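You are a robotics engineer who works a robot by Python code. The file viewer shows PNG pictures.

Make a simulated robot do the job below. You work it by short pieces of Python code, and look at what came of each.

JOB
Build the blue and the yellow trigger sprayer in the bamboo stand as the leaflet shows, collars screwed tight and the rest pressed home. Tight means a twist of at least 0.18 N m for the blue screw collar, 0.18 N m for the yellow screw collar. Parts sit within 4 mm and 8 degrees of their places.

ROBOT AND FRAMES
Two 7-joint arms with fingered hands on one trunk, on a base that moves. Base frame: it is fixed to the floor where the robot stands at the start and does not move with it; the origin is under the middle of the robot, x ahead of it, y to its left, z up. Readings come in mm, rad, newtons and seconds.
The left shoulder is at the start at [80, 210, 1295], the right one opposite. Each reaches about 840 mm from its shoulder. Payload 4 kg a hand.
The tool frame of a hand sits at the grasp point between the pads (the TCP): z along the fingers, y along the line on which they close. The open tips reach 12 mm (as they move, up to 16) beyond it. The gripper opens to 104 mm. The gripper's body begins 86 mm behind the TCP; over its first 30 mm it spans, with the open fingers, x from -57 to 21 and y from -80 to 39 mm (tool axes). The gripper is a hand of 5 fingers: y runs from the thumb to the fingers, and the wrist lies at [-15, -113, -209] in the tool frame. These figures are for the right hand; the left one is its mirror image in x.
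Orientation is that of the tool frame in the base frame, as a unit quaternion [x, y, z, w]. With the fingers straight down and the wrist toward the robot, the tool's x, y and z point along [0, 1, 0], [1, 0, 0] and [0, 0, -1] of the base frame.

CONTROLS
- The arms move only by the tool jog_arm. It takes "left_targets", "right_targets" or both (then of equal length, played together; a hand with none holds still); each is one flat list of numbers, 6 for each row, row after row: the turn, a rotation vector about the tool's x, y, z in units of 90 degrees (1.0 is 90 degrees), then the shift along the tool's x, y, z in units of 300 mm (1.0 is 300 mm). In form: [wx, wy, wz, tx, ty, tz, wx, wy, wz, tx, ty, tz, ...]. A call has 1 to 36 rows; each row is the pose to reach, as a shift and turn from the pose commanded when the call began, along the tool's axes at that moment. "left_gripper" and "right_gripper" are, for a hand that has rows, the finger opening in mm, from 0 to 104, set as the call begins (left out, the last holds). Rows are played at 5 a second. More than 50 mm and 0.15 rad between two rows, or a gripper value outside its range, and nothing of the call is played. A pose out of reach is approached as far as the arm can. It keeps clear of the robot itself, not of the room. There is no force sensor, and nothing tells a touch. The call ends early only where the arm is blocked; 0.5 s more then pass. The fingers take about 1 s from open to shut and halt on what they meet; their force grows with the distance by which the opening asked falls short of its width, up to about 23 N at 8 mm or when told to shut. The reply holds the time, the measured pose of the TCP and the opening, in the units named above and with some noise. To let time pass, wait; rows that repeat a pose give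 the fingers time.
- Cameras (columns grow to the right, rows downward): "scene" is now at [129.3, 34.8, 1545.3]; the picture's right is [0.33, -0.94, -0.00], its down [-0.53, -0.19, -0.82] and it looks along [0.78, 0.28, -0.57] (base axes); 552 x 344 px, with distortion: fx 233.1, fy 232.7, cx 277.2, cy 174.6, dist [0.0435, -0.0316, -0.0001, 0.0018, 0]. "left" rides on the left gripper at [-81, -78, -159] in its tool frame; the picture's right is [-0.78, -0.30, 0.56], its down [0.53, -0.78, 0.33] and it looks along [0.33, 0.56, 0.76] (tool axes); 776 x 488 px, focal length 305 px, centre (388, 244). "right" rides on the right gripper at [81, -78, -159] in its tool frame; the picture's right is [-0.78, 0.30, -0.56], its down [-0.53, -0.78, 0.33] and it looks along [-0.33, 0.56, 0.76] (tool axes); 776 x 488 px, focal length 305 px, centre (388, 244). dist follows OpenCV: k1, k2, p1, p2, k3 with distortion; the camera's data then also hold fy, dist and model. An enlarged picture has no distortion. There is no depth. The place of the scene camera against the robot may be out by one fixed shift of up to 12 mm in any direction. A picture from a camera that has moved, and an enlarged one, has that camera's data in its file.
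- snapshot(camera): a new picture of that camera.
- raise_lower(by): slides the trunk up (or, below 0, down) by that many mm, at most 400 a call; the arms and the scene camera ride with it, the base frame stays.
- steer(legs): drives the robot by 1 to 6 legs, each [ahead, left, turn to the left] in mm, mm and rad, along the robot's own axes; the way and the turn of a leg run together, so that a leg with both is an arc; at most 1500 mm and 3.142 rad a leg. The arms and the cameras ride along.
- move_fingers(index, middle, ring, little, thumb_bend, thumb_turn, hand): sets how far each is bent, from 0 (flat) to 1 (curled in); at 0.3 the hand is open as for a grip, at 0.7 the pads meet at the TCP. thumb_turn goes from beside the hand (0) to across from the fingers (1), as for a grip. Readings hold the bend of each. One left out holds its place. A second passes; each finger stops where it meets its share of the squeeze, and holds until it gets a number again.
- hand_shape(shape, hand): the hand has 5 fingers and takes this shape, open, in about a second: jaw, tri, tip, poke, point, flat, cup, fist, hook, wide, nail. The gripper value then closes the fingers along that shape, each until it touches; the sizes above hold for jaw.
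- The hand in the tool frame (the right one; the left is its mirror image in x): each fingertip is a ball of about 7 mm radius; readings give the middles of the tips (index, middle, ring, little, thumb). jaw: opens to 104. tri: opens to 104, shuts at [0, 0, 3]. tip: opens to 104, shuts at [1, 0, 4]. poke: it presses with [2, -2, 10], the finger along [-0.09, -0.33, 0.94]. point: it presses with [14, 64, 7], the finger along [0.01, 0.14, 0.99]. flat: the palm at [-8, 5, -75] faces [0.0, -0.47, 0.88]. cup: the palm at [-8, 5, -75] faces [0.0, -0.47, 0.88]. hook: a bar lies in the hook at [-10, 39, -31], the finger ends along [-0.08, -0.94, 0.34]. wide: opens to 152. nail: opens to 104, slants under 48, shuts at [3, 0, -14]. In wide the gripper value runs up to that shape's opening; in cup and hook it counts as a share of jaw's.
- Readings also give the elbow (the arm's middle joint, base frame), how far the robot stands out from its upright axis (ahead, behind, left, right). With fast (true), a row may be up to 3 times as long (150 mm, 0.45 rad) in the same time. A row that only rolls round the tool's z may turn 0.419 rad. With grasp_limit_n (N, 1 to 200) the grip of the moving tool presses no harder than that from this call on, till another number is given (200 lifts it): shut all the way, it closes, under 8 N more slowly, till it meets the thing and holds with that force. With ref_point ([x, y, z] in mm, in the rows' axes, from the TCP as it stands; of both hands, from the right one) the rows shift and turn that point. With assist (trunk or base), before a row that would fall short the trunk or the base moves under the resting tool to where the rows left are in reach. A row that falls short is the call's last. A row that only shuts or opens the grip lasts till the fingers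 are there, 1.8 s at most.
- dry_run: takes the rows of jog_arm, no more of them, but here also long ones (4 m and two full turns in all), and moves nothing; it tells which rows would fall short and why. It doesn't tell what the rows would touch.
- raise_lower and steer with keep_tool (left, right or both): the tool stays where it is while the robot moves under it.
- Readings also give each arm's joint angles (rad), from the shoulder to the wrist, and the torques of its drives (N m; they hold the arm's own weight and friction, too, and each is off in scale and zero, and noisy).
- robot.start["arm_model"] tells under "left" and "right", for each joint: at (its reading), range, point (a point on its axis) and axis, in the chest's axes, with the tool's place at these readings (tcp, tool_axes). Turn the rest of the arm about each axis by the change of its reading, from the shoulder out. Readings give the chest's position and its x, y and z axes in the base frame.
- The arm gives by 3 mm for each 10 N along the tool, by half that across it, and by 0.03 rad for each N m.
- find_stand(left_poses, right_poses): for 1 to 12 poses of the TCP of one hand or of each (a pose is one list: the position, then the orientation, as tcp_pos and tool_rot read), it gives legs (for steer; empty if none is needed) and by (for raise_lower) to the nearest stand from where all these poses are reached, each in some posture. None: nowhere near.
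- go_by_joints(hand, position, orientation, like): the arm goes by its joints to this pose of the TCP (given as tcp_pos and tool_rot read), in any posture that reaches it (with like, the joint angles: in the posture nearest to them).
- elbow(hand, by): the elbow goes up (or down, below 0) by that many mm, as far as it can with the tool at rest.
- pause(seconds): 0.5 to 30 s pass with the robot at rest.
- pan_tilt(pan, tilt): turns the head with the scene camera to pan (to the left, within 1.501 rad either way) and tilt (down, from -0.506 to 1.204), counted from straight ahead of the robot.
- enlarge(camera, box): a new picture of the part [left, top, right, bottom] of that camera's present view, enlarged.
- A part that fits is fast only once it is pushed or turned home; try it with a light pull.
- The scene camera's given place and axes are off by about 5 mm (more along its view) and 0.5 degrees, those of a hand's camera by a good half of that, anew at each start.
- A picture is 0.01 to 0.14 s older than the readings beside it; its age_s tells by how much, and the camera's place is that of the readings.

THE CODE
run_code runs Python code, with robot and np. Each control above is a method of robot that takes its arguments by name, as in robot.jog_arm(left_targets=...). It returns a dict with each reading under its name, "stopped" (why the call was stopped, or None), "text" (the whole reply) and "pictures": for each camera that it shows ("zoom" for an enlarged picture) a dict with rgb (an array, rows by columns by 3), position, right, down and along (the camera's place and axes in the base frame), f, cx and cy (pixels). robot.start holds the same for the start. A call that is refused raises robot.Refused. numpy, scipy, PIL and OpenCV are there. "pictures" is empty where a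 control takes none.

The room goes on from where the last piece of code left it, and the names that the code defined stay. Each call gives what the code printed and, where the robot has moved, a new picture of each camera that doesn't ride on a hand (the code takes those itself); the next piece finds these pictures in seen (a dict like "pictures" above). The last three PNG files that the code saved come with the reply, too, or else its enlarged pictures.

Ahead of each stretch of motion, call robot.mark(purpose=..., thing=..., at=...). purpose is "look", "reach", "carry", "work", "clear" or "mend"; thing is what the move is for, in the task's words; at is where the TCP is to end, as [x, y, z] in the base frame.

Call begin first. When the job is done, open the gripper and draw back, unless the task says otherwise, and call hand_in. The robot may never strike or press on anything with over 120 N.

Request:
begin()

```text
The code runs in /workdir/runs/start0.
t: 0.0
left_tcp_pos: [421.4, 299.6, 1073.0]
left_tool_rot: [0.707, 0.707, 0.0, 0.0]
left_opening: 103.9
left_shape: jaw
left_bend: [0.3, 0.3, 0.3, 0.3, 0.3, 0.97]
left_fingertips: [[-5.9, 57.8, 3.2], [10.5, 58.2, 3.7], [28.1, 60.0, -0.3], [42.5, 57.2, -18.4], [-0.3, -58.9, 2.4]]
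left_joint angles: [0.367, 0.445, 0.073, 2.161, 0.251, -1.995, -0.265]
left_joint torques: [0.26, 7.77, 0.67, 2.93, 0.24, 0.73, 0.1]
left_elbow: [182.1, 244.6, 1016.4]
right_tcp_pos: [564.5, -104.7, 1129.4]
right_tool_rot: [0.707, 0.708, 0.0, 0.0]
right_opening: 103.9
right_shape: jaw
right_bend: [0.3, 0.3, 0.3, 0.3, 0.3, 0.97]
right_fingertips: [[7.4, 57.8, 3.3], [-11.0, 59.1, 3.7], [-27.2, 58.7, 0.1], [-43.4, 57.2, -19.2], [-0.1, -58.6, 1.6]]
right_joint angles: [-0.464, 0.901, 0.311, 1.635, -0.367, -1.827, -0.031]
right_joint torques: [0.82, 15.48, -0.55, 4.25, 0.02, 0.62, -0.1]
right_elbow: [278.6, -102.9, 1094.1]
trunk travel left (down, up): [-670.0, 170.0]
robot x, y, heading: [-0.3, -1.6, -0.0]
stands out: [640.0, 270.0, 361.0, 296.0]
chest position: [3.5, 1.5, 1294.3]
chest axes: [[1.0, 0.0, -0.0025], [0.0, 1.0, -0.0007], [0.0025, 0.0007, 1.0]]
head pan, tilt: [0.34, 0.599]
at 0 s; pictures: scene
```

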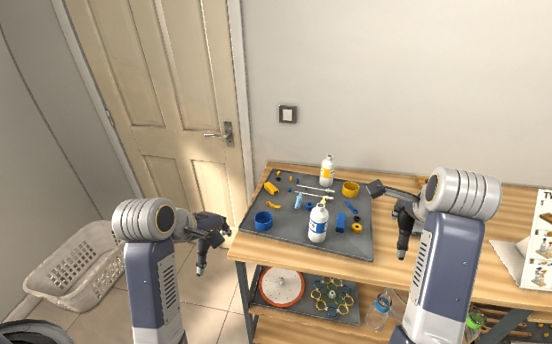

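```python
from PIL import Image
import cv2, json
print({k:(v if k!='pictures' else None) for k,v in robot.start.items() if k not in('text',)})
p=robot.start['pictures']['scene']
print({k:v for k,v in p.items() if k!='rgb'})
r=robot.enlarge(camera='scene',box=[230,140,390,270])
print({k:(v if k!='rgb' else v.shape) for k,v in r['pictures']['zoom'].items()})
r2=robot.enlarge(camera='scene',box=[400,150,552,320])
```

```text
{'stopped': None, 't': 0.0, 'left_tcp_pos': [421.4, 299.6, 1073.0], 'left_tool_rot': [0.707, 0.707, 0.0, 0.0], 'left_opening': 103.9, 'left_shape': 'jaw', 'left_bend': [0.3, 0.3, 0.3, 0.3, 0.3, 0.97], 'left_fingertips': [[-5.9, 57.8, 3.2], [10.5, 58.2, 3.7], [28.1, 60.0, -0.3], [42.5, 57.2, -18.4], [-0.3, -58.9, 2.4]], 'left_joint angles': [0.367, 0.445, 0.073, 2.161, 0.251, -1.995, -0.265], 'left_joint torques': [0.26, 7.77, 0.67, 2.93, 0.24, 0.73, 0.1], 'left_elbow': [182.1, 244.6, 1016.4], 'right_tcp_pos': [564.5, -104.7, 1129.4], 'right_tool_rot': [0.707, 0.708, 0.0, 0.0], 'right_opening': 103.9, 'right_shape': 'jaw', 'right_bend': [0.3, 0.3, 0.3, 0.3, 0.3, 0.97], 'right_fingertips': [[7.4, 57.8, 3.3], [-11.0, 59.1, 3.7], [-27.2, 58.7, 0.1], [-43.4, 57.2, -19.2], [-0.1, -58.6, 1.6]], 'right_joint angles': [-0.464, 0.901, 0.311, 1.635, -0.367, -1.827, -0.031], 'right_joint torques': [0.82, 15.48, -0.55, 4.25, 0.02, 0.62, -0.1], 'right_elbow': [278.6, -102.9, 1094.1], 'trunk travel left (down, up)': [-670.0, 170.0], 'robot x, y, heading': [-0.3, -1.6, -0.0], 'stands out': [640.0, 270.0, 361.0, 296.0], 'chest position': [3.5, 1.5, 1294.3], 'chest axes': [[1.0, 0.0, -0.0025], [0.0, 1.0, -0.0007], [0.0025, 0.0007, 1.0]], 'head pan, tilt': [0.34, 0.599], 'pictures': None, 'arm_model': {'left': {'at': [0.36617, 0.44436, 0.07313, 2.16054, 0.25203, -1.99439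, -0.26529], 'range': [[-1.8675, 1.8675], [-1.15192, 2.16421], [-2.56563, 2.56563], [0.03491, 2.56563], [-2.86234, 2.86234], [-2.00713, 2.00713], [-3.00197, 3.00197]], 'point': [[76.6, 209.1, 70.4], [76.7, 209.1, 0.4], [113.1, 223.0, -80.7], [181.5, 247.7, -278.7], [209.1, 263.6, -186.0], [301.3, 312.3, -10.6], [343.6, 312.3, -66.3]], 'axis': [[-0.0025, -0.0007, 1.0], [0.358, -0.9337, 0.0003], [-0.4036, -0.1545, 0.9018], [0.4185, -0.9076, 0.0318], [-0.4517, -0.2384, -0.8597], [0.2088, -0.9651, 0.158], [-0.6051, -0.0006, 0.7962]], 'slides': [False, False, False, False, False, False, False], 'tcp': [415.6, 297.4, -219.4], 'tool_axes': [[0.0, 1.0, 0.0007], [1.0, 0.0, 0.0041], [0.0041, 0.0007, -1.0]]}, 'right': {'at': [-0.46496, 0.90076, 0.31049, 1.63555, -0.36634, -1.82666, -0.03159], 'range': [[-1.8675, 1.8675], [-1.15192, 2.16421], [-2.56563, 2.56563], [0.03491, 2.56563], [-2.86234, 2.86234], [-2.00713, 2.00713], [-3.00197, 3.00197]], 'point': [[76.6, -210.9, 70.1], [76.7, -210.9, 0.1], [139.9, -179.2, -55.6], [274.1, -105.1, -200.5], [318.5, -115.1, -113.6], [444.3, -121.5, 46.8], [486.6, -121.5, -8.9]], 'axis': [[0.0025, 0.0007, -1.0], [0.4484, -0.8938, 0.0005], [0.7022, 0.3519, -0.619], [0.258, -0.936, -0.2394], [0.6168, -0.0311, 0.7865], [-0.0255, -0.9995, -0.0196], [0.605, 0.0002, -0.7962]], 'slides': [False, False, False, False, False, False, False], 'tcp': [558.6, -106.4, -161.9], 'tool_axes': [[0.0003, 1.0, 0.0005], [1.0, -0.0003, 0.004], [0.004, 0.0005, -1.0]]}}}
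{'position': array([ 129.3,   34.8, 1545.3]), 'right': array([ 3.341e-01, -9.426e-01, -2.000e-04]), 'down': array([-0.5334, -0.1889, -0.8245]), 'along': array([ 0.7771,  0.2755, -0.5659]), 'f': 233.1, 'cx': 277.2, 'cy': 174.6, 'fy': 232.7, 'dist': array([ 0.0435, -0.0316, -0.0001,  0.0018,  0.    ]), 'model': 'radial', 'age_s': 0.025}
{'position': array([ 129.3,   34.8, 1545.3]), 'right': array([ 3.341e-01, -9.426e-01, -2.000e-04]), 'down': array([-0.5334, -0.1889, -0.8245]), 'along': array([ 0.7771,  0.2755, -0.5659]), 'f': 623.6, 'cx': 189.7, 'cy': 92.6, 'age_s': 0.025, 'rgb': (347, 552, 3)}
at 0 s; pictures: 002_zoom.png, 003_zoom.png
```

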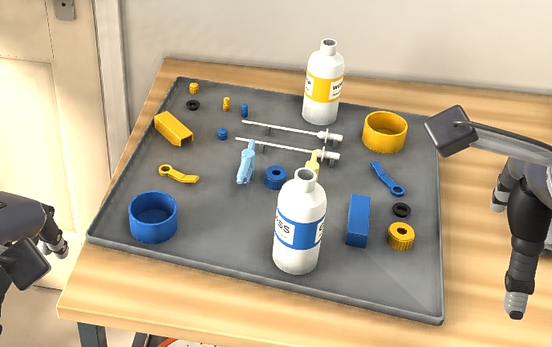

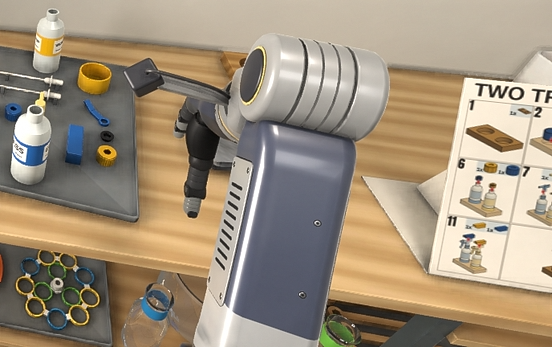

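```python
robot.mark(purpose="look",thing="leaflet",at=[564.5,-104.7,1129.4])
r=robot.pan_tilt(pan=-0.62,tilt=0.62)
print(r['text'])
print(r['pictures'].keys())
```

```text
t: 1.6
left_tcp_pos: [421.7, 300.0, 1073.2]
left_tool_rot: [0.707, 0.707, -0.001, 0.0]
left_opening: 103.9
left_shape: jaw
left_bend: [0.3, 0.3, 0.3, 0.3, 0.3, 0.97]
left_fingertips: [[-5.9, 57.8, 3.2], [10.5, 58.2, 3.7], [28.1, 60.0, -0.3], [42.5, 57.2, -18.4], [-0.3, -58.9, 2.4]]
left_joint angles: [0.367, 0.447, 0.073, 2.159, 0.253, -1.997, -0.265]
left_joint torques: [0.27, 7.77, 0.66, 2.8, 0.24, 0.75, 0.12]
left_elbow: [186.4, 249.3, 1013.9]
right_tcp_pos: [564.4, -105.0, 1129.1]
right_tool_rot: [0.707, 0.708, -0.001, 0.0]
right_opening: 103.9
right_shape: jaw
right_bend: [0.3, 0.3, 0.3, 0.3, 0.3, 0.97]
right_fingertips: [[7.4, 57.8, 3.3], [-11.0, 59.1, 3.7], [-27.2, 58.7, 0.1], [-43.4, 57.2, -19.2], [-0.1, -58.6, 1.6]]
right_joint angles: [-0.464, 0.901, 0.311, 1.635, -0.367, -1.827, -0.031]
right_joint torques: [0.93, 15.29, -0.74, 3.95, 0.0, 0.67, -0.06]
right_elbow: [276.9, -104.5, 1093.4]
trunk travel left (down, up): [-670.0, 170.0]
robot x, y, heading: [-0.3, -1.6, -0.0]
stands out: [640.0, 270.0, 362.0, 296.0]
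chest position: [3.5, 1.4, 1294.3]
chest axes: [[1.0, 0.0, -0.0025], [0.0, 1.0, -0.0007], [0.0025, 0.0007, 1.0]]
head pan, tilt: [-0.62, 0.62]
dict_keys([])
at 2 s; pictures: scene
```

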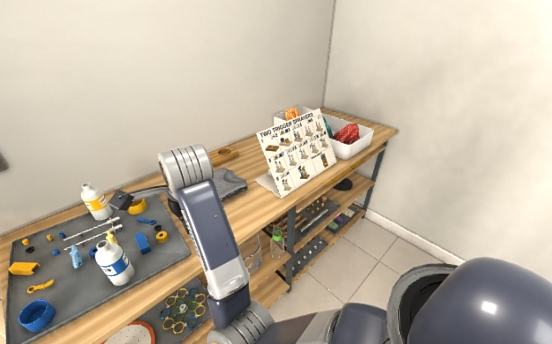

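```python
def zoom(box,name,cam='scene',scale=2):
    r=robot.enlarge(camera=cam,box=box)
    z=r['pictures']['zoom']
    im=Image.fromarray(z['rgb'])
    if scale!=1: im=im.resize((im.width*scale,im.height*scale),Image.LANCZOS)
    im.save(name+'.png')
    return z
z=zoom([245,100,345,200],'leaf')
z=zoom([190,130,270,210],'stand')
```

```text
at 2 s; pictures: leaf.png, stand.png
```

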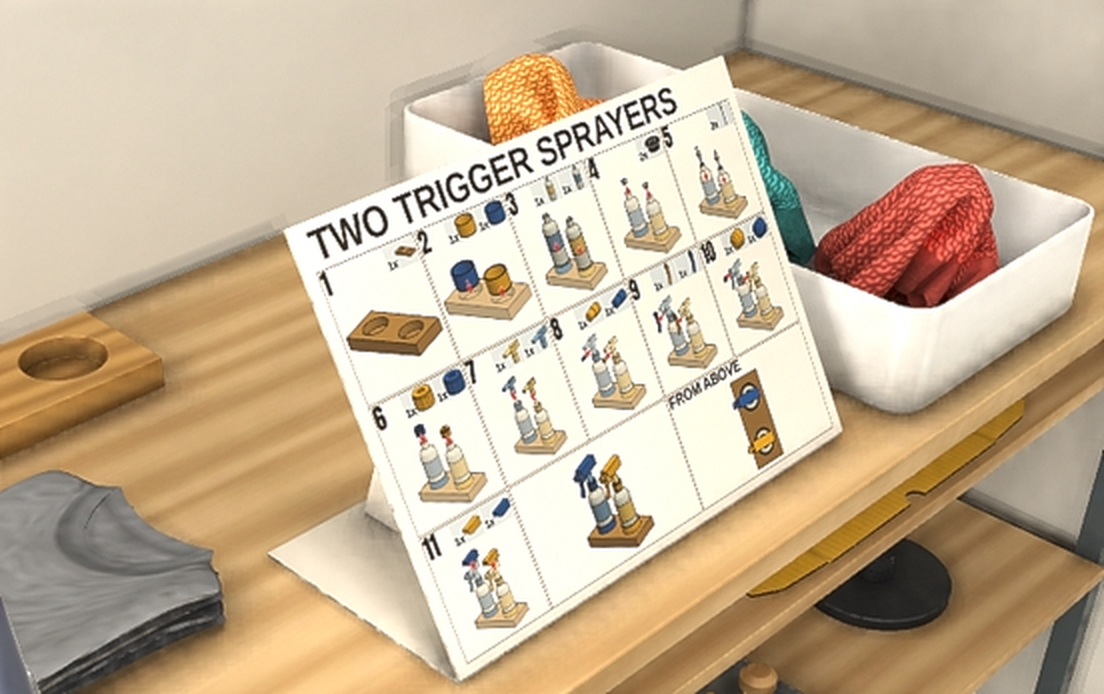

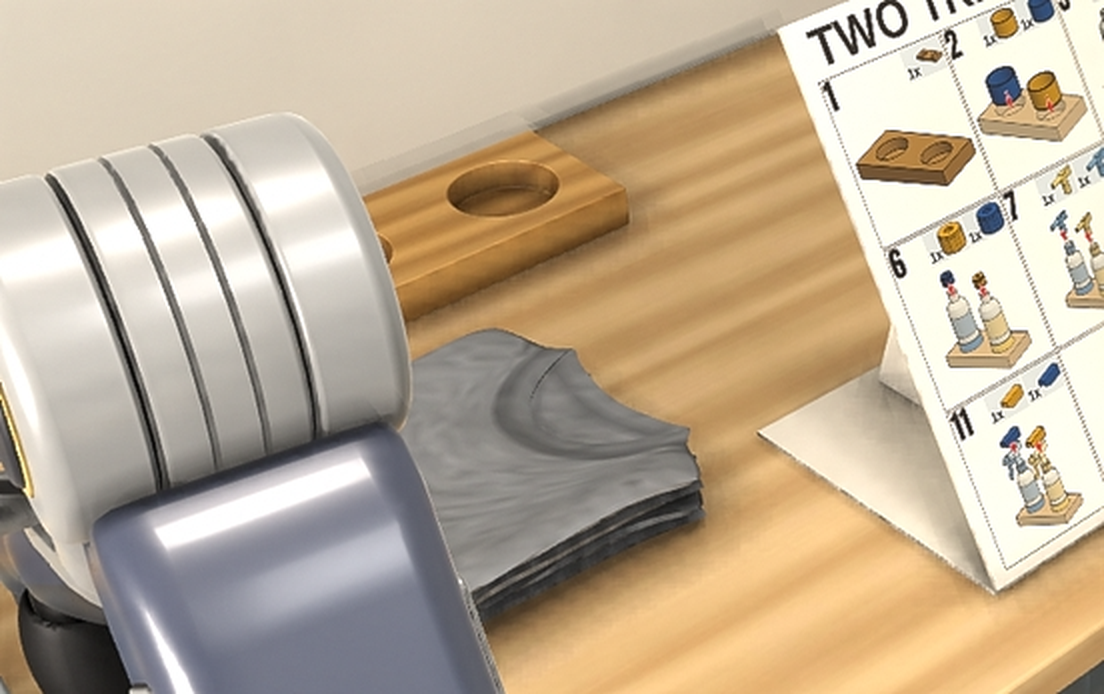

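```python
z=zoom([252,110,318,152],'l1')
z=zoom([262,135,328,177],'l2')
z=zoom([270,155,336,197],'l3')
```

```text
at 2 s; pictures: l1.png, l2.png, l3.png
```

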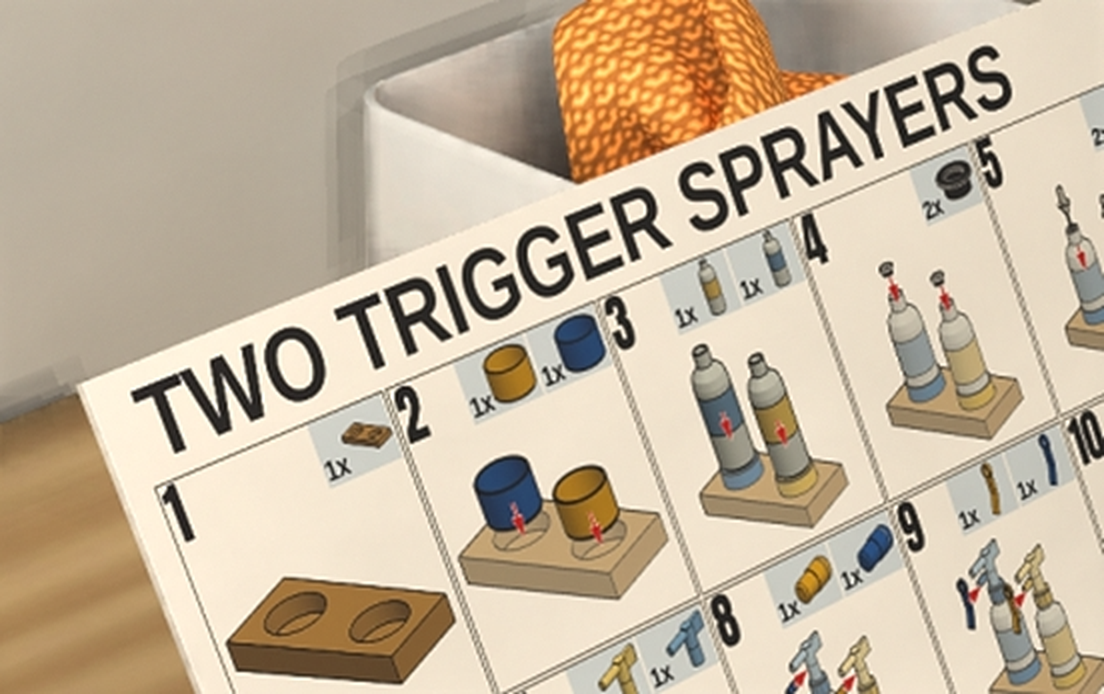

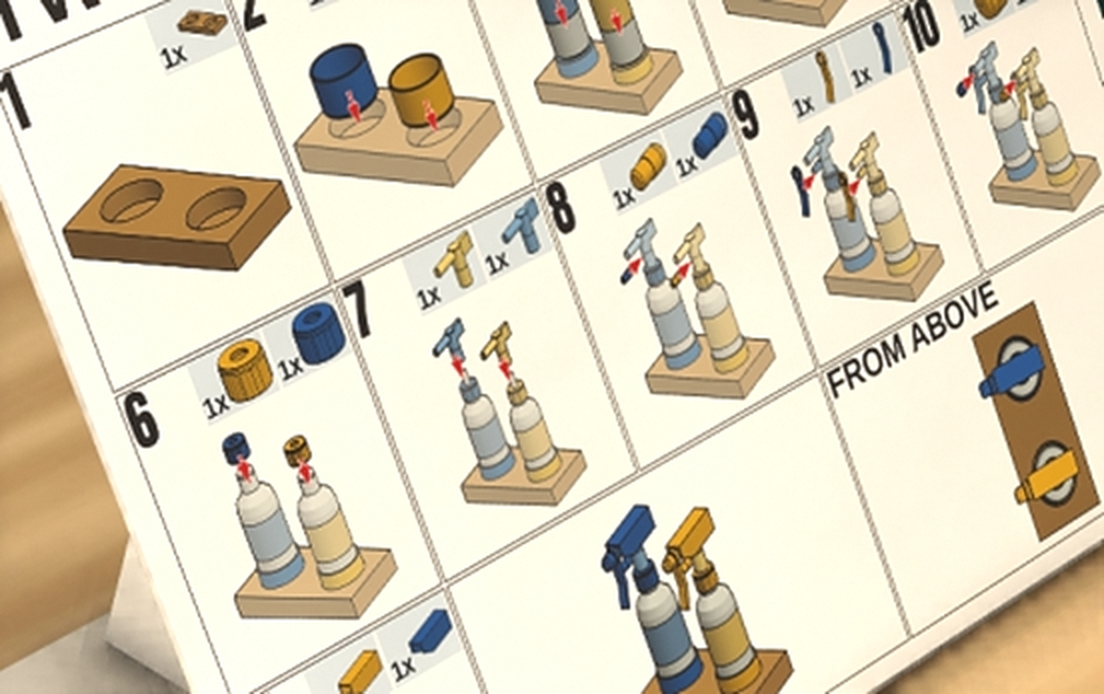

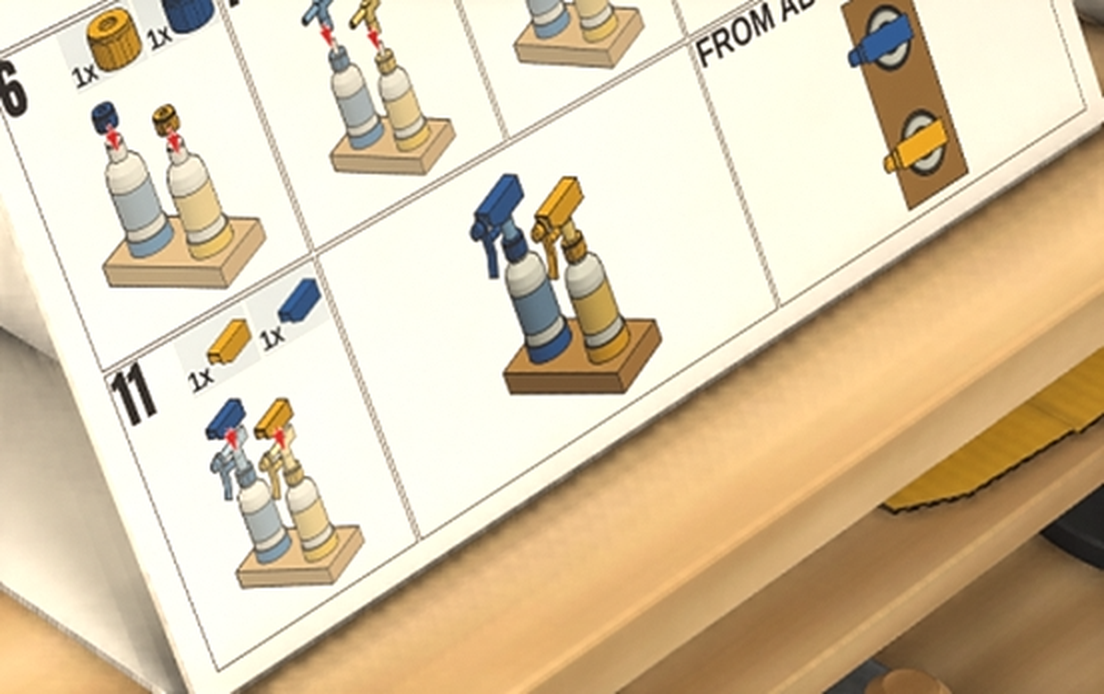

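```python
def snap(cam,name=None):
    r=robot.snapshot(camera=cam)
    z=r['pictures'][cam]
    Image.fromarray(z['rgb']).save((name or cam)+'.png')
    return z
L0=snap('left');R0=snap('right')
for z in (L0,R0): print({k:v for k,v in z.items() if k!='rgb'})
```

```text
{'position': array([ 344.5,  218.9, 1231.5]), 'right': array([-0.2962, -0.7774, -0.5549]), 'down': array([-0.7782,  0.5332, -0.3318]), 'along': array([ 0.5538,  0.3335, -0.763 ]), 'f': 305.1, 'cx': 388.0, 'cy': 244.0, 'age_s': 0.043}
{'position': array([ 486.4,  -23.6, 1289.4]), 'right': array([ 0.2964, -0.7752,  0.5579]), 'down': array([-0.7778, -0.5349, -0.3299]), 'along': array([ 0.5541, -0.3362, -0.7615]), 'f': 305.1, 'cx': 388.0, 'cy': 244.0, 'age_s': 0.046}
at 2 s; pictures: left.png, right.png
```

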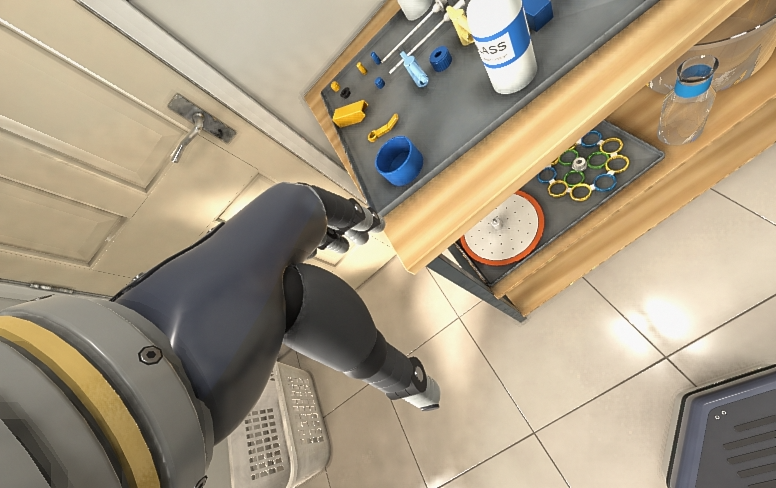

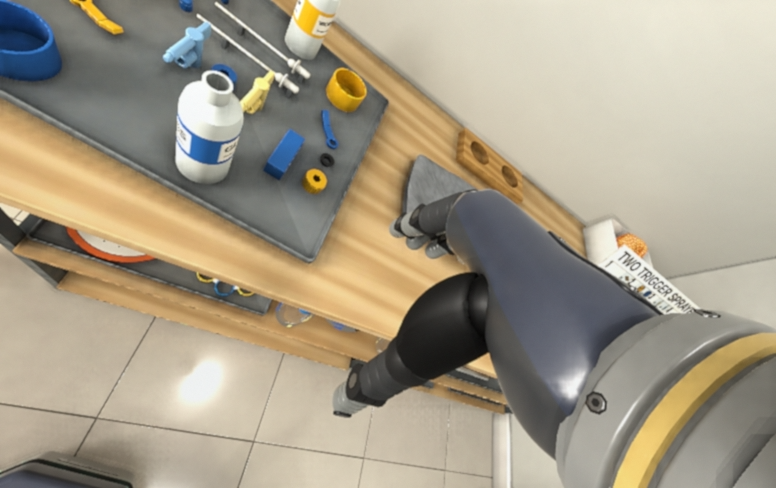

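```python
def zoomc(box,name,cam='scene',scale=2):
    return zoom(box,name,cam,scale)
z=zoom([292,110,332,135],'l1')
z=zoom([292,130,332,155],'l2')
z=zoom([275,143,315,168],'l3')
print(z['f'],z['rgb'].shape)
```

```text
3224.3 (347, 552, 3)
at 2 s; pictures: l1.png, l2.png, l3.png
```

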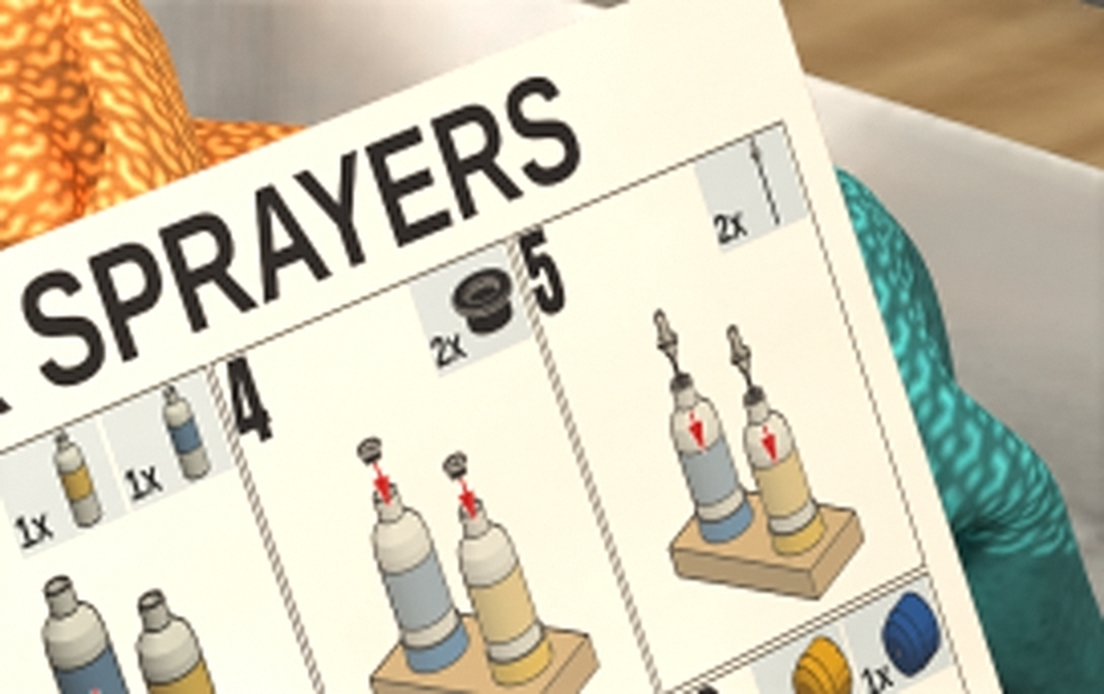

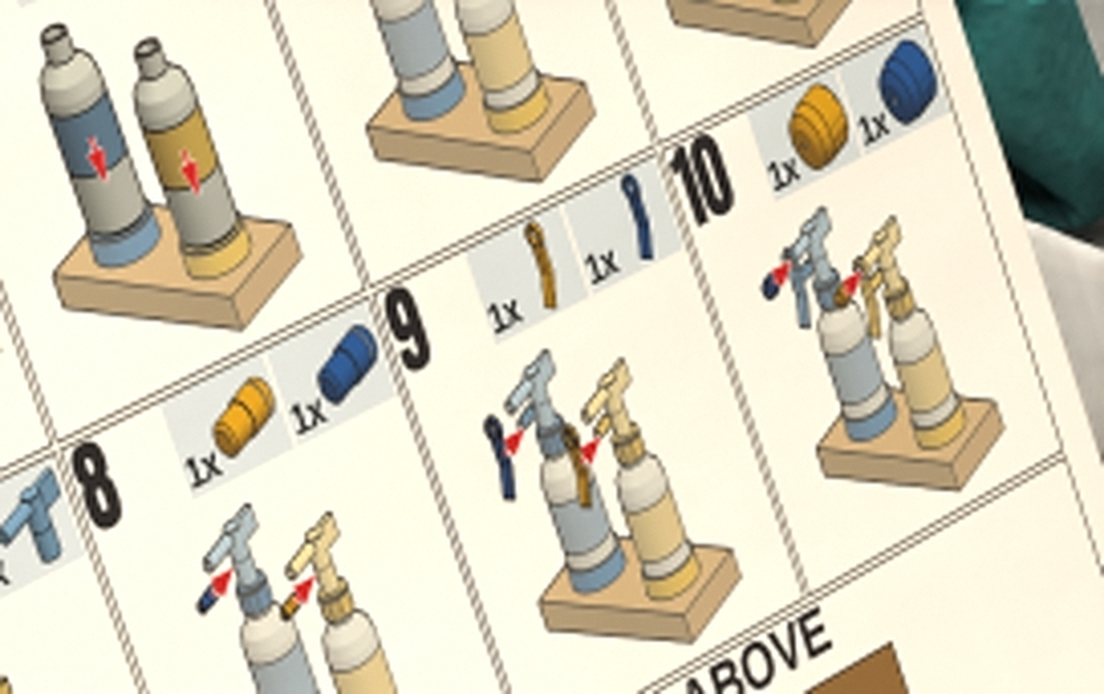

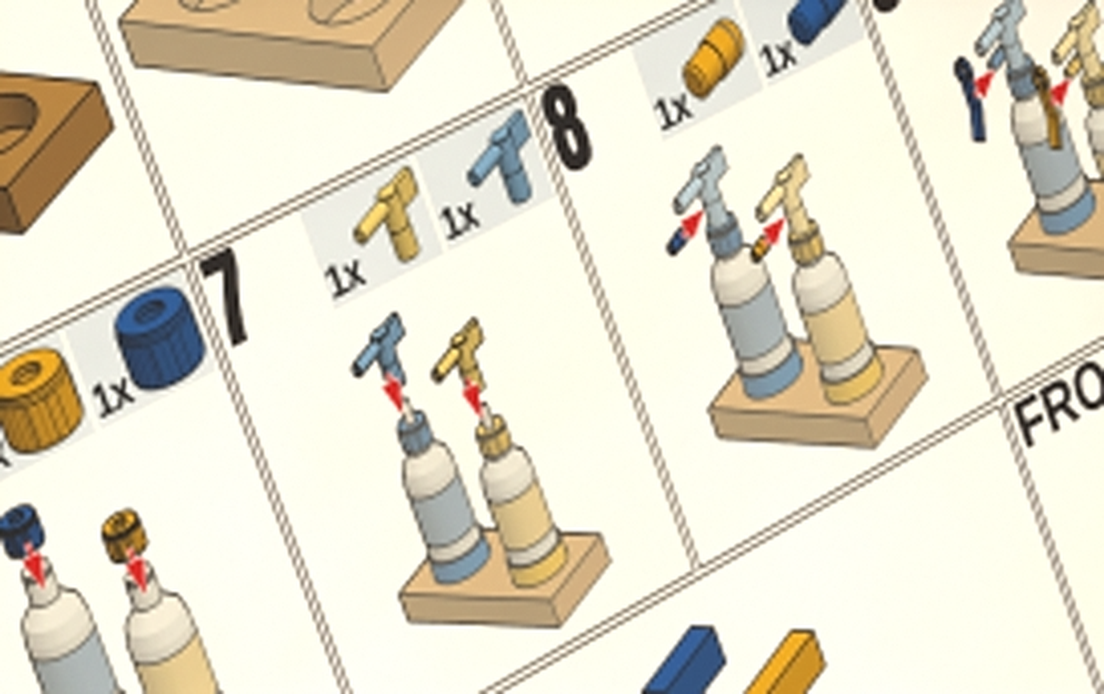

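```python
from scipy.spatial.transform import Rotation as Rot
from scipy.optimize import least_squares
def ray(p,u,v):
    if 'dist' in p:
        K=np.array([[p['f'],0,p['cx']],[0,p['fy'],p['cy']],[0,0,1]])
        x,y=cv2.undistortPoints(np.array([[[u,v]]],float),K,np.array(p['dist']))[0,0]
    else:
        x=(u-p['cx'])/p['f'];y=(v-p['cy'])/p['f']
    d=x*p['right']+y*p['down']+p['along']
    return np.array(p['position'],float),d/np.linalg.norm(d)
def proj(p,P):
    P=np.atleast_2d(np.array(P,float))-p['position']
    M=np.linalg.inv(np.array([p['right'],p['down'],p['along']]).T)
    c=P@M.T
    if 'dist' in p:
        K=np.array([[p['f'],0,p['cx']],[0,p['fy'],p['cy']],[0,0,1]])
        o=cv2.projectPoints(c,np.zeros(3),np.zeros(3),K,np.array(p['dist']))[0][:,0]
    else:
        o=np.c_[p['cx']+p['f']*c[:,0]/c[:,2],p['cy']+p['f']*c[:,1]/c[:,2]]
    return o[0] if len(o)==1 else o
def onz(p,u,v,z):
    o,d=ray(p,u,v);return o+d*(z-o[2])/d[2]
def tri(*obs):
    A=np.zeros((3,3));b=np.zeros(3);rs=[]
    for p,u,v in obs:
        o,d=ray(p,u,v);M=np.eye(3)-np.outer(d,d);A+=M;b+=M@o;rs.append((o,M))
    X=np.linalg.solve(A,b)
    return X,[round(float(np.linalg.norm(M@(X-o))),1) for o,M in rs]
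np.set_printoptions(precision=2,suppress=True,linewidth=150)
def zoom(box,name,cam='scene',scale=2):
    r=robot.enlarge(camera=cam,box=[int(round(b)) for b in box])
    z=dict(r['pictures']['zoom'])
    if scale!=1:
        im=Image.fromarray(z['rgb']);im=im.resize((int(im.width*scale),int(im.height*scale)),Image.LANCZOS)
        z['rgb']=np.array(im);z['f']*=scale;z['cx']=(z['cx']+.5)*scale-.5;z['cy']=(z['cy']+.5)*scale-.5
    if name: Image.fromarray(z['rgb']).save(name+'.png')
    return z
S_st=zoom([190,130,270,180],'a')
R_st=zoom([420,110,560,210],'b','right',1.4)
R_tr=zoom([140,0,400,200],'c','right',1.4)
```

```text
at 2 s; pictures: a.png, b.png, c.png
```

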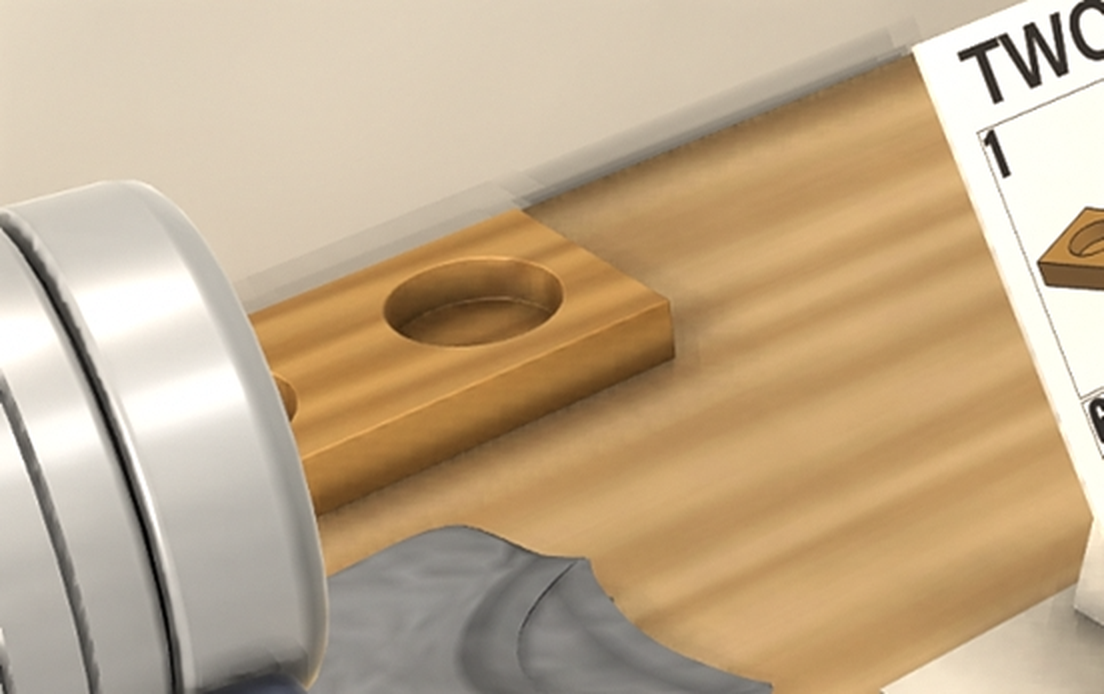

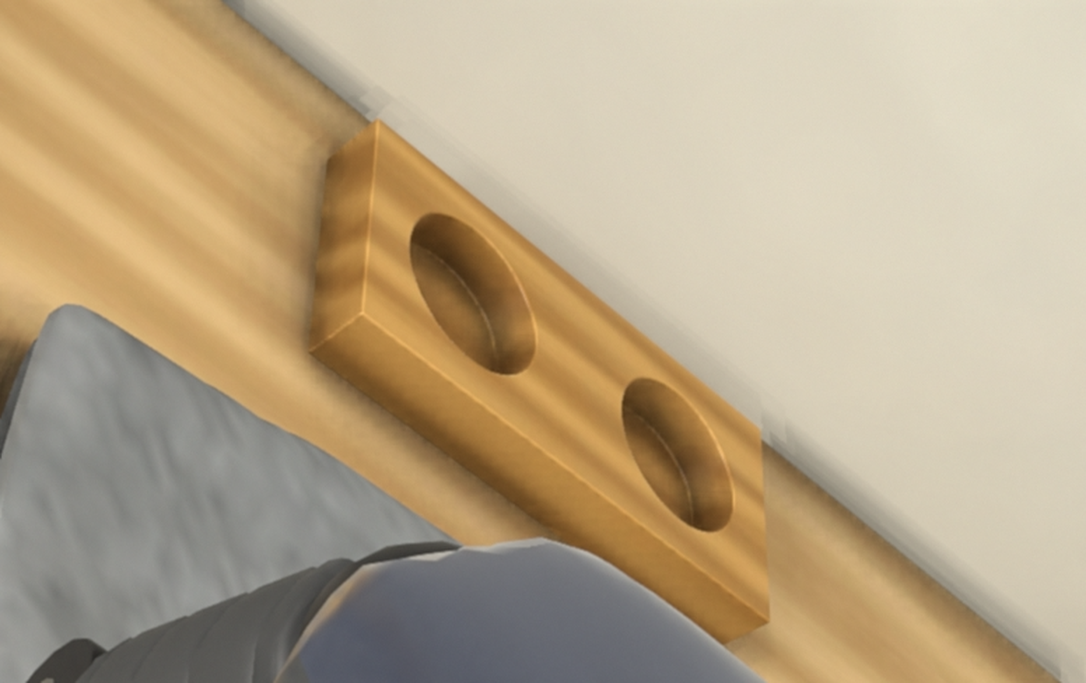

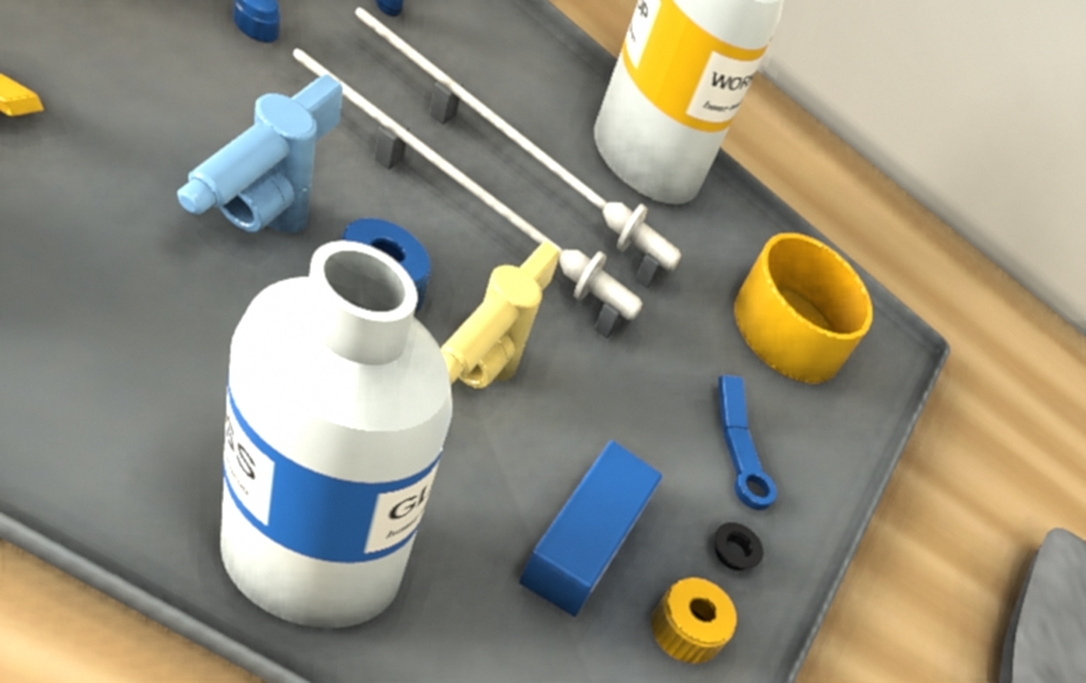

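```python
print(tri((S_st,668,298),(R_st,768,621)))
print(tri((S_st,521,208),(R_st,762,428)))
print(tri((S_st,473,301),(R_st,678,454)))
S0=robot.start['pictures']['scene']
# bottle blue mouth
print('blue mouth',tri((S0,319.5,203.5),(R_tr,363,280)))
S_tr=zoom([0,170,200,344],'a')
L_tr=zoom([310,0,560,200],'b','left',1.4)
L_tr2=zoom([320,40,460,150],'c','left',1.4)
```

```text
(array([1175.05, -546.29,  883.42]), [0.3, 0.3])
(array([1282.77, -531.69,  883.45]), [1.9, 1.9])
(array([1215.04, -478.7 ,  886.36]), [1.0, 1.0])
blue mouth (array([ 738.2 ,   97.34, 1012.86]), [4.4, 4.4])
at 2 s; pictures: a.png, b.png, c.png
```

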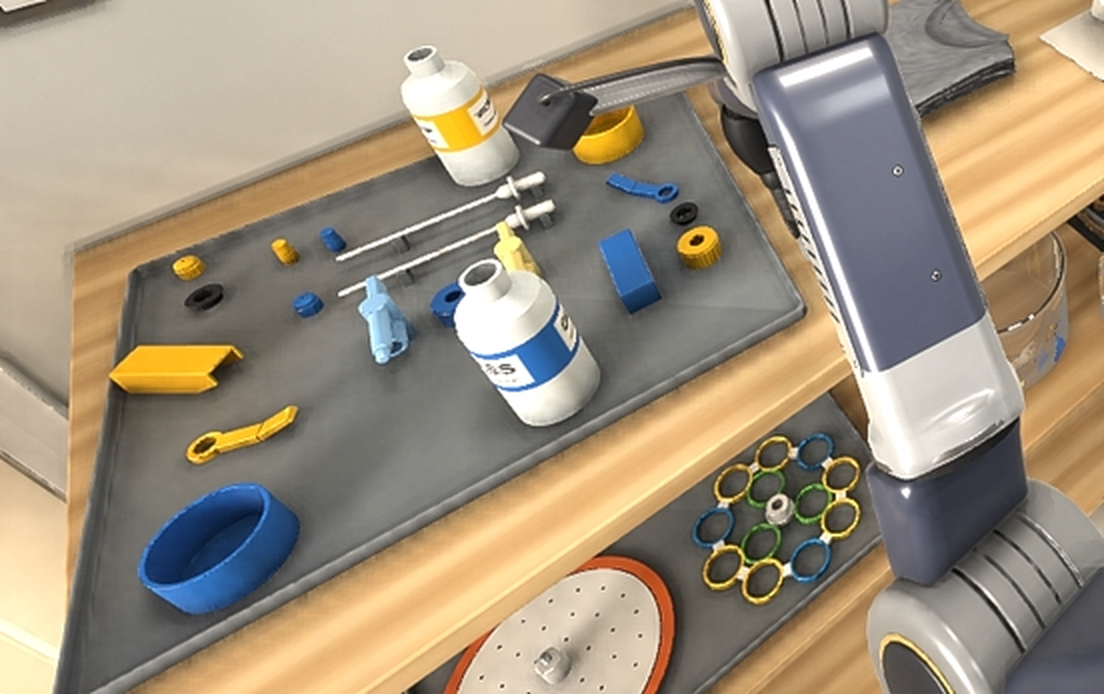

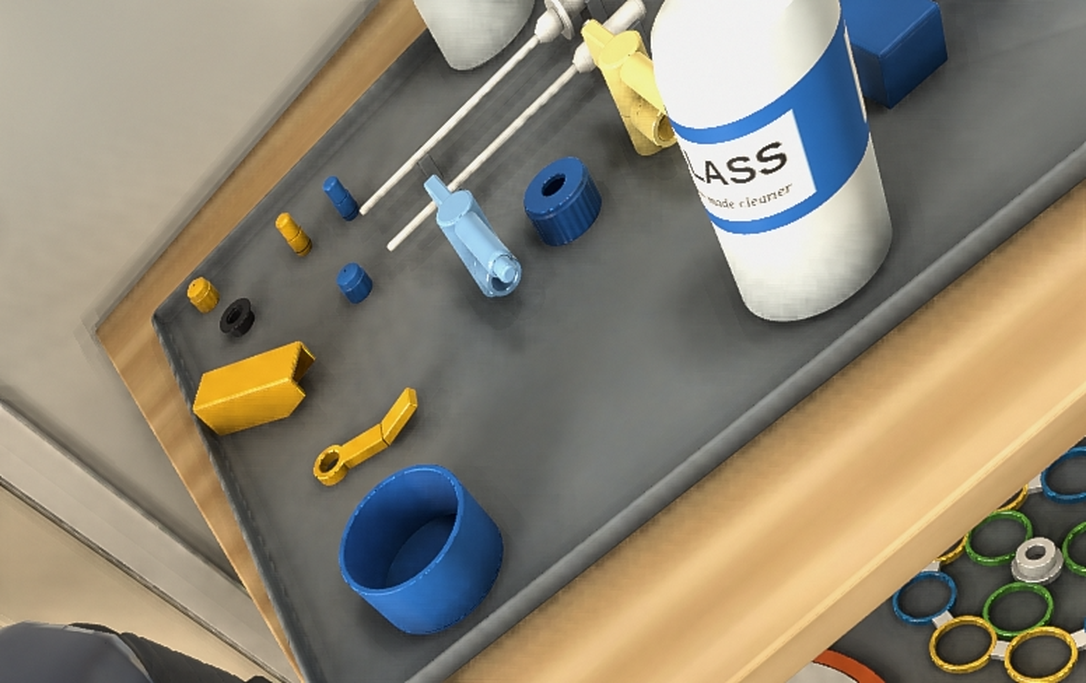

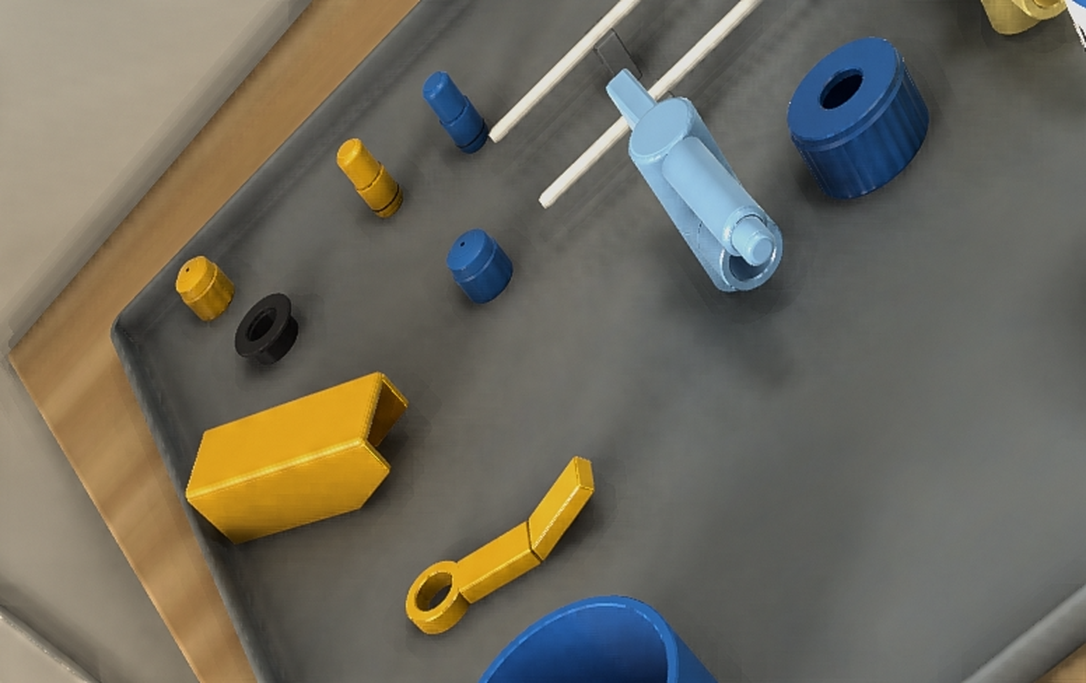

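```python
print('blue collar top',tri((L_tr2,842,88),(R_tr,386,247)))
print('tube far tip',tri((L_tr2,493,138),(R_tr,358,12),(S_tr,338,258)))
print('tube near tip',tri((L_tr2,543,204),(R_tr,296,53),(S_tr,340,294)))
print('blue body nozzle',tri((L_tr2,759,247),(R_tr,187,199),(S_tr,383,358)))
print('blue body top',tri((L_tr2,663,127),(R_tr,285,116)))
print('y collar',tri((R_tr,703,608),(S_tr,699,240)))
print('gasket R',tri((R_tr,738,545),(S_tr,684,211)))
print('gasket L',tri((L_tr2,263,325),(S_tr,204,294)))
print('btrig ring',tri((R_tr,757,486),(S_tr,667,191)))
print('ytrig ring',tri((L_tr2,433,590),(S_tr,203,445)))
print('blue boot rim',tri((L_tr,402,530),(S_tr,205,535)))
print('blue mouth',tri((R_tr,363,280),(S_tr,480,273)))
for nm,(u,v) in dict(a=(230,255),b=(267,162),c=(552,300),d=(552,186)).items(): print(nm,onz(S0,u,v,850))
print('tray',[onz(S0,u,v,858) for u,v in [(238,229),(373,262),(369,177),(273,168)]])
S1=seen['scene']
for u,v in [(398,132),(323,108),(100,320),(250,240)]: print(onz(S1,u,v,850))
for u,v in [(362,314),(378,120),(768,621),(762,428),(474,293),(678,454)]: print('stand',onz(R_st,u,v,884))
print(onz(R_st,310,350,850))
print('shirt',onz(R_st,65,305,875),onz(S1,247,183,870),onz(S1,225,168,870),onz(S1,225,198,850))
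```

```text
blue collar top (array([868.91, 151.91, 887.7 ]), [0.5, 0.5])
tube far tip (array([983.29, 237.4 , 882.78]), [2.7, 1.0, 3.2])
tube near tip (array([933.97, 235.48, 882.2 ]), [2.9, 1.4, 3.9])
blue body nozzle (array([805.28, 194.87, 907.86]), [2.9, 1.1, 3.9])
blue body top (array([865.29, 196.84, 917.32]), [1.0, 1.0])
y collar (array([832.79, -45.  , 854.81]), [0.6, 0.6])
gasket R (array([880.91, -42.28, 855.49]), [0.4, 0.4])
gasket L (array([1004.11,  337.24,  880.56]), [2.4, 2.4])
btrig ring (array([946.21, -33.9 , 833.85]), [0.1, 0.1])
ytrig ring (array([821.39, 320.72, 881.58]), [3.1, 3.1])
blue boot rim (array([707.11, 294.7 , 911.28]), [3.1, 3.1])
blue mouth (array([ 733.6 ,   93.59, 1011.  ]), [1.2, 1.2])
a [560.27 362.87 850.  ]
b [1184.9   470.96  850.  ]
c [ 733.51 -616.38  850.  ]
d [1439.   -925.82  850.  ]
tray [array([670.23, 388.09, 858.  ]), array([ 692.47, -104.74,  858.  ]), array([1208.72,  -78.51,  858.  ]), array([1125.34,  412.13,  858.  ])]
[  834.7  -1576.41   850.  ]
[ 1468.04 -1498.9    850.  ]
[629.64 165.34 850.  ]
[ 625.67 -300.61  850.  ]
stand [1140.06 -310.21  884.  ]
stand [1247.75 -294.52  884.  ]
stand [1174.72 -545.87  884.  ]
stand [1285.71 -532.52  884.  ]
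stand [1203.48 -359.18  884.  ]
stand [1221.26 -482.1   884.  ]
[1152.82 -315.03  850.  ]
shirt [1042.   -201.81  875.  ] [ 907.58 -448.97  870.  ] [1084.1  -419.34  870.  ] [ 891.86 -326.15  850.  ]
at 2 s; pictures: none, as the robot has not moved
```

```python
import os
print(os.cpu_count())
AM=robot.start['arm_model']
def fk(side,q,allpts=False):
    m=AM[side];R=np.eye(3);t=np.zeros(3);pts=[];axs=[]
    for i in range(7):
        a=np.array(m['axis'][i]);a=a/np.linalg.norm(a);p=np.array(m['point'][i])
        pts.append(R@p+t);axs.append(R@a)
        Ri=Rot.from_rotvec(a*(q[i]-m['at'][i])).as_matrix()
        t=R@(p-Ri@p)+t;R=R@Ri
    T=np.array(m['tool_axes']).T
    P=R@np.array(m['tcp'])+t
    if allpts: return P,R@T,np.array(pts),np.array(axs)
    return P,R@T
print(fk('right',robot.start['right_joint angles']))
print(fk('right',np.zeros(7),True))
Lb=zoom([560,300,776,488],'a','left',1)
Lc=zoom([380,120,720,340],'b','left',1.4)
Rb=zoom([0,200,520,488],'c','right',1.4)
```

```text
2
(array([ 558.7 , -107.02, -162.02]), array([[ 0.,  1.,  0.],
       [ 1., -0.,  0.],
       [ 0.,  0., -1.]]))
(array([  43.55, -195.28, -835.3 ]), array([[-0. ,  0.8, -0.6],
       [ 1. ,  0. ,  0. ],
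       [ 0. , -0.6, -0.8]]), array([[  76.6 , -210.9 ,   70.1 ],
       [  76.69, -210.86,    0.1 ],
       [  76.93, -210.78,  -89.91],
       [  57.51, -210.6 , -299.95],
       [  77.72, -210.55, -395.95],
       [  78.22, -210.46, -599.9 ],
       [  78.38, -210.43, -669.84]]), array([[ 0.,  0., -1.],
       [ 0., -1., -0.],
       [ 0.,  0., -1.],
       [ 0., -1., -0.],
       [ 0.,  0., -1.],
       [ 0., -1., -0.],
       [ 0.,  0., -1.]]))
at 2 s; pictures: a.png, b.png, c.png
```

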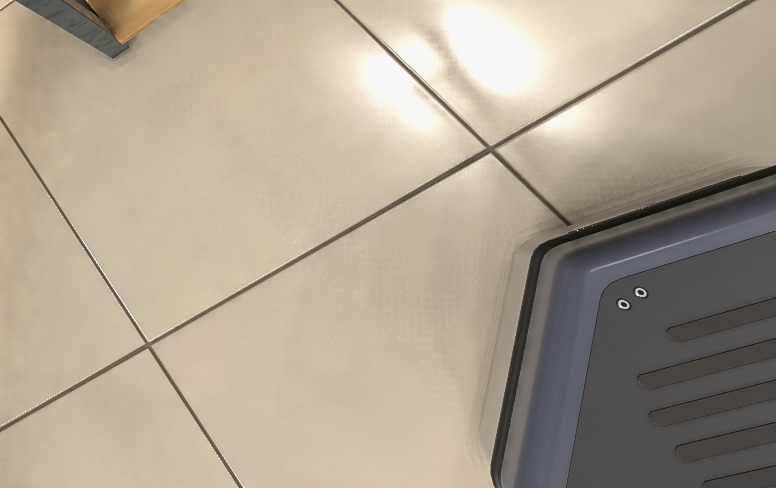

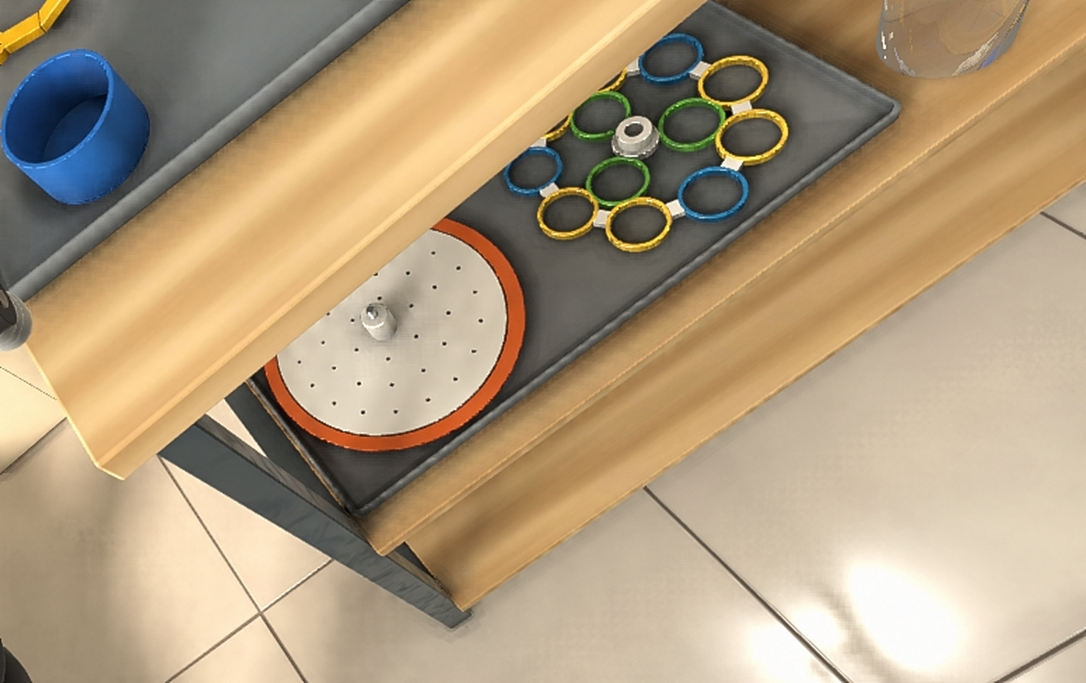

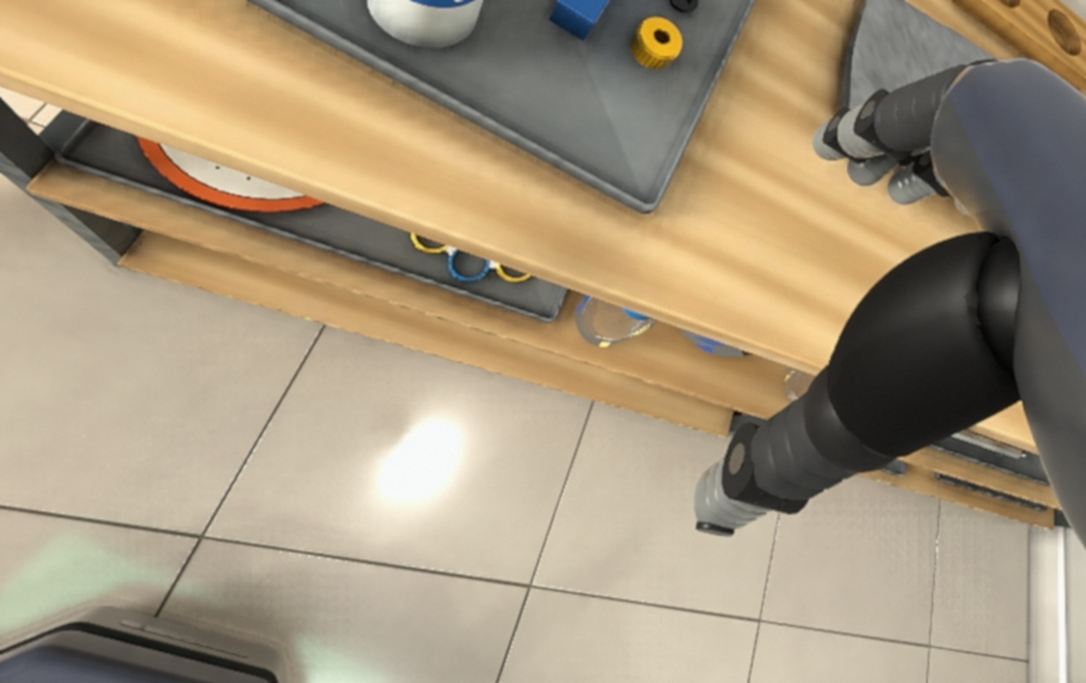

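```python
robot.mark(purpose="look",thing="tray of parts",at=[564.5,-104.7,1129.4])
r=robot.pan_tilt(pan=0.05,tilt=0.66)
S2=robot.snapshot(camera='scene')['pictures']['scene']
print(proj(S2,[[1004,337,865],[707,295,865],[833,-45,865],[1050,0,865],[1050,100,1010]]))
```

```text
[[217.11 171.58]
 [208.04 219.63]
 [298.03 199.41]
 [287.89 168.04]
 [266.63 141.5 ]]
at 3 s; pictures: scene
```

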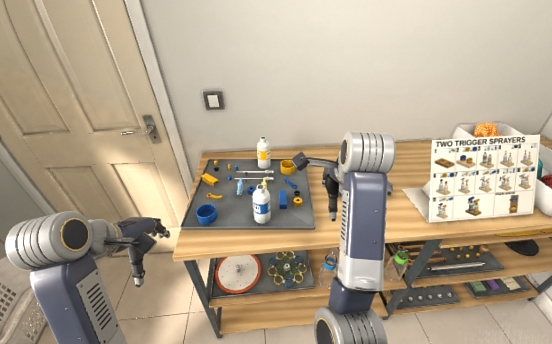

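```python
S2a=zoom([190,155,275,228],'a')
S2b=zoom([240,130,320,225],'b')
S2c=zoom([425,132,545,225],'c')
```

```text
at 3 s; pictures: a.png, b.png, c.png
```

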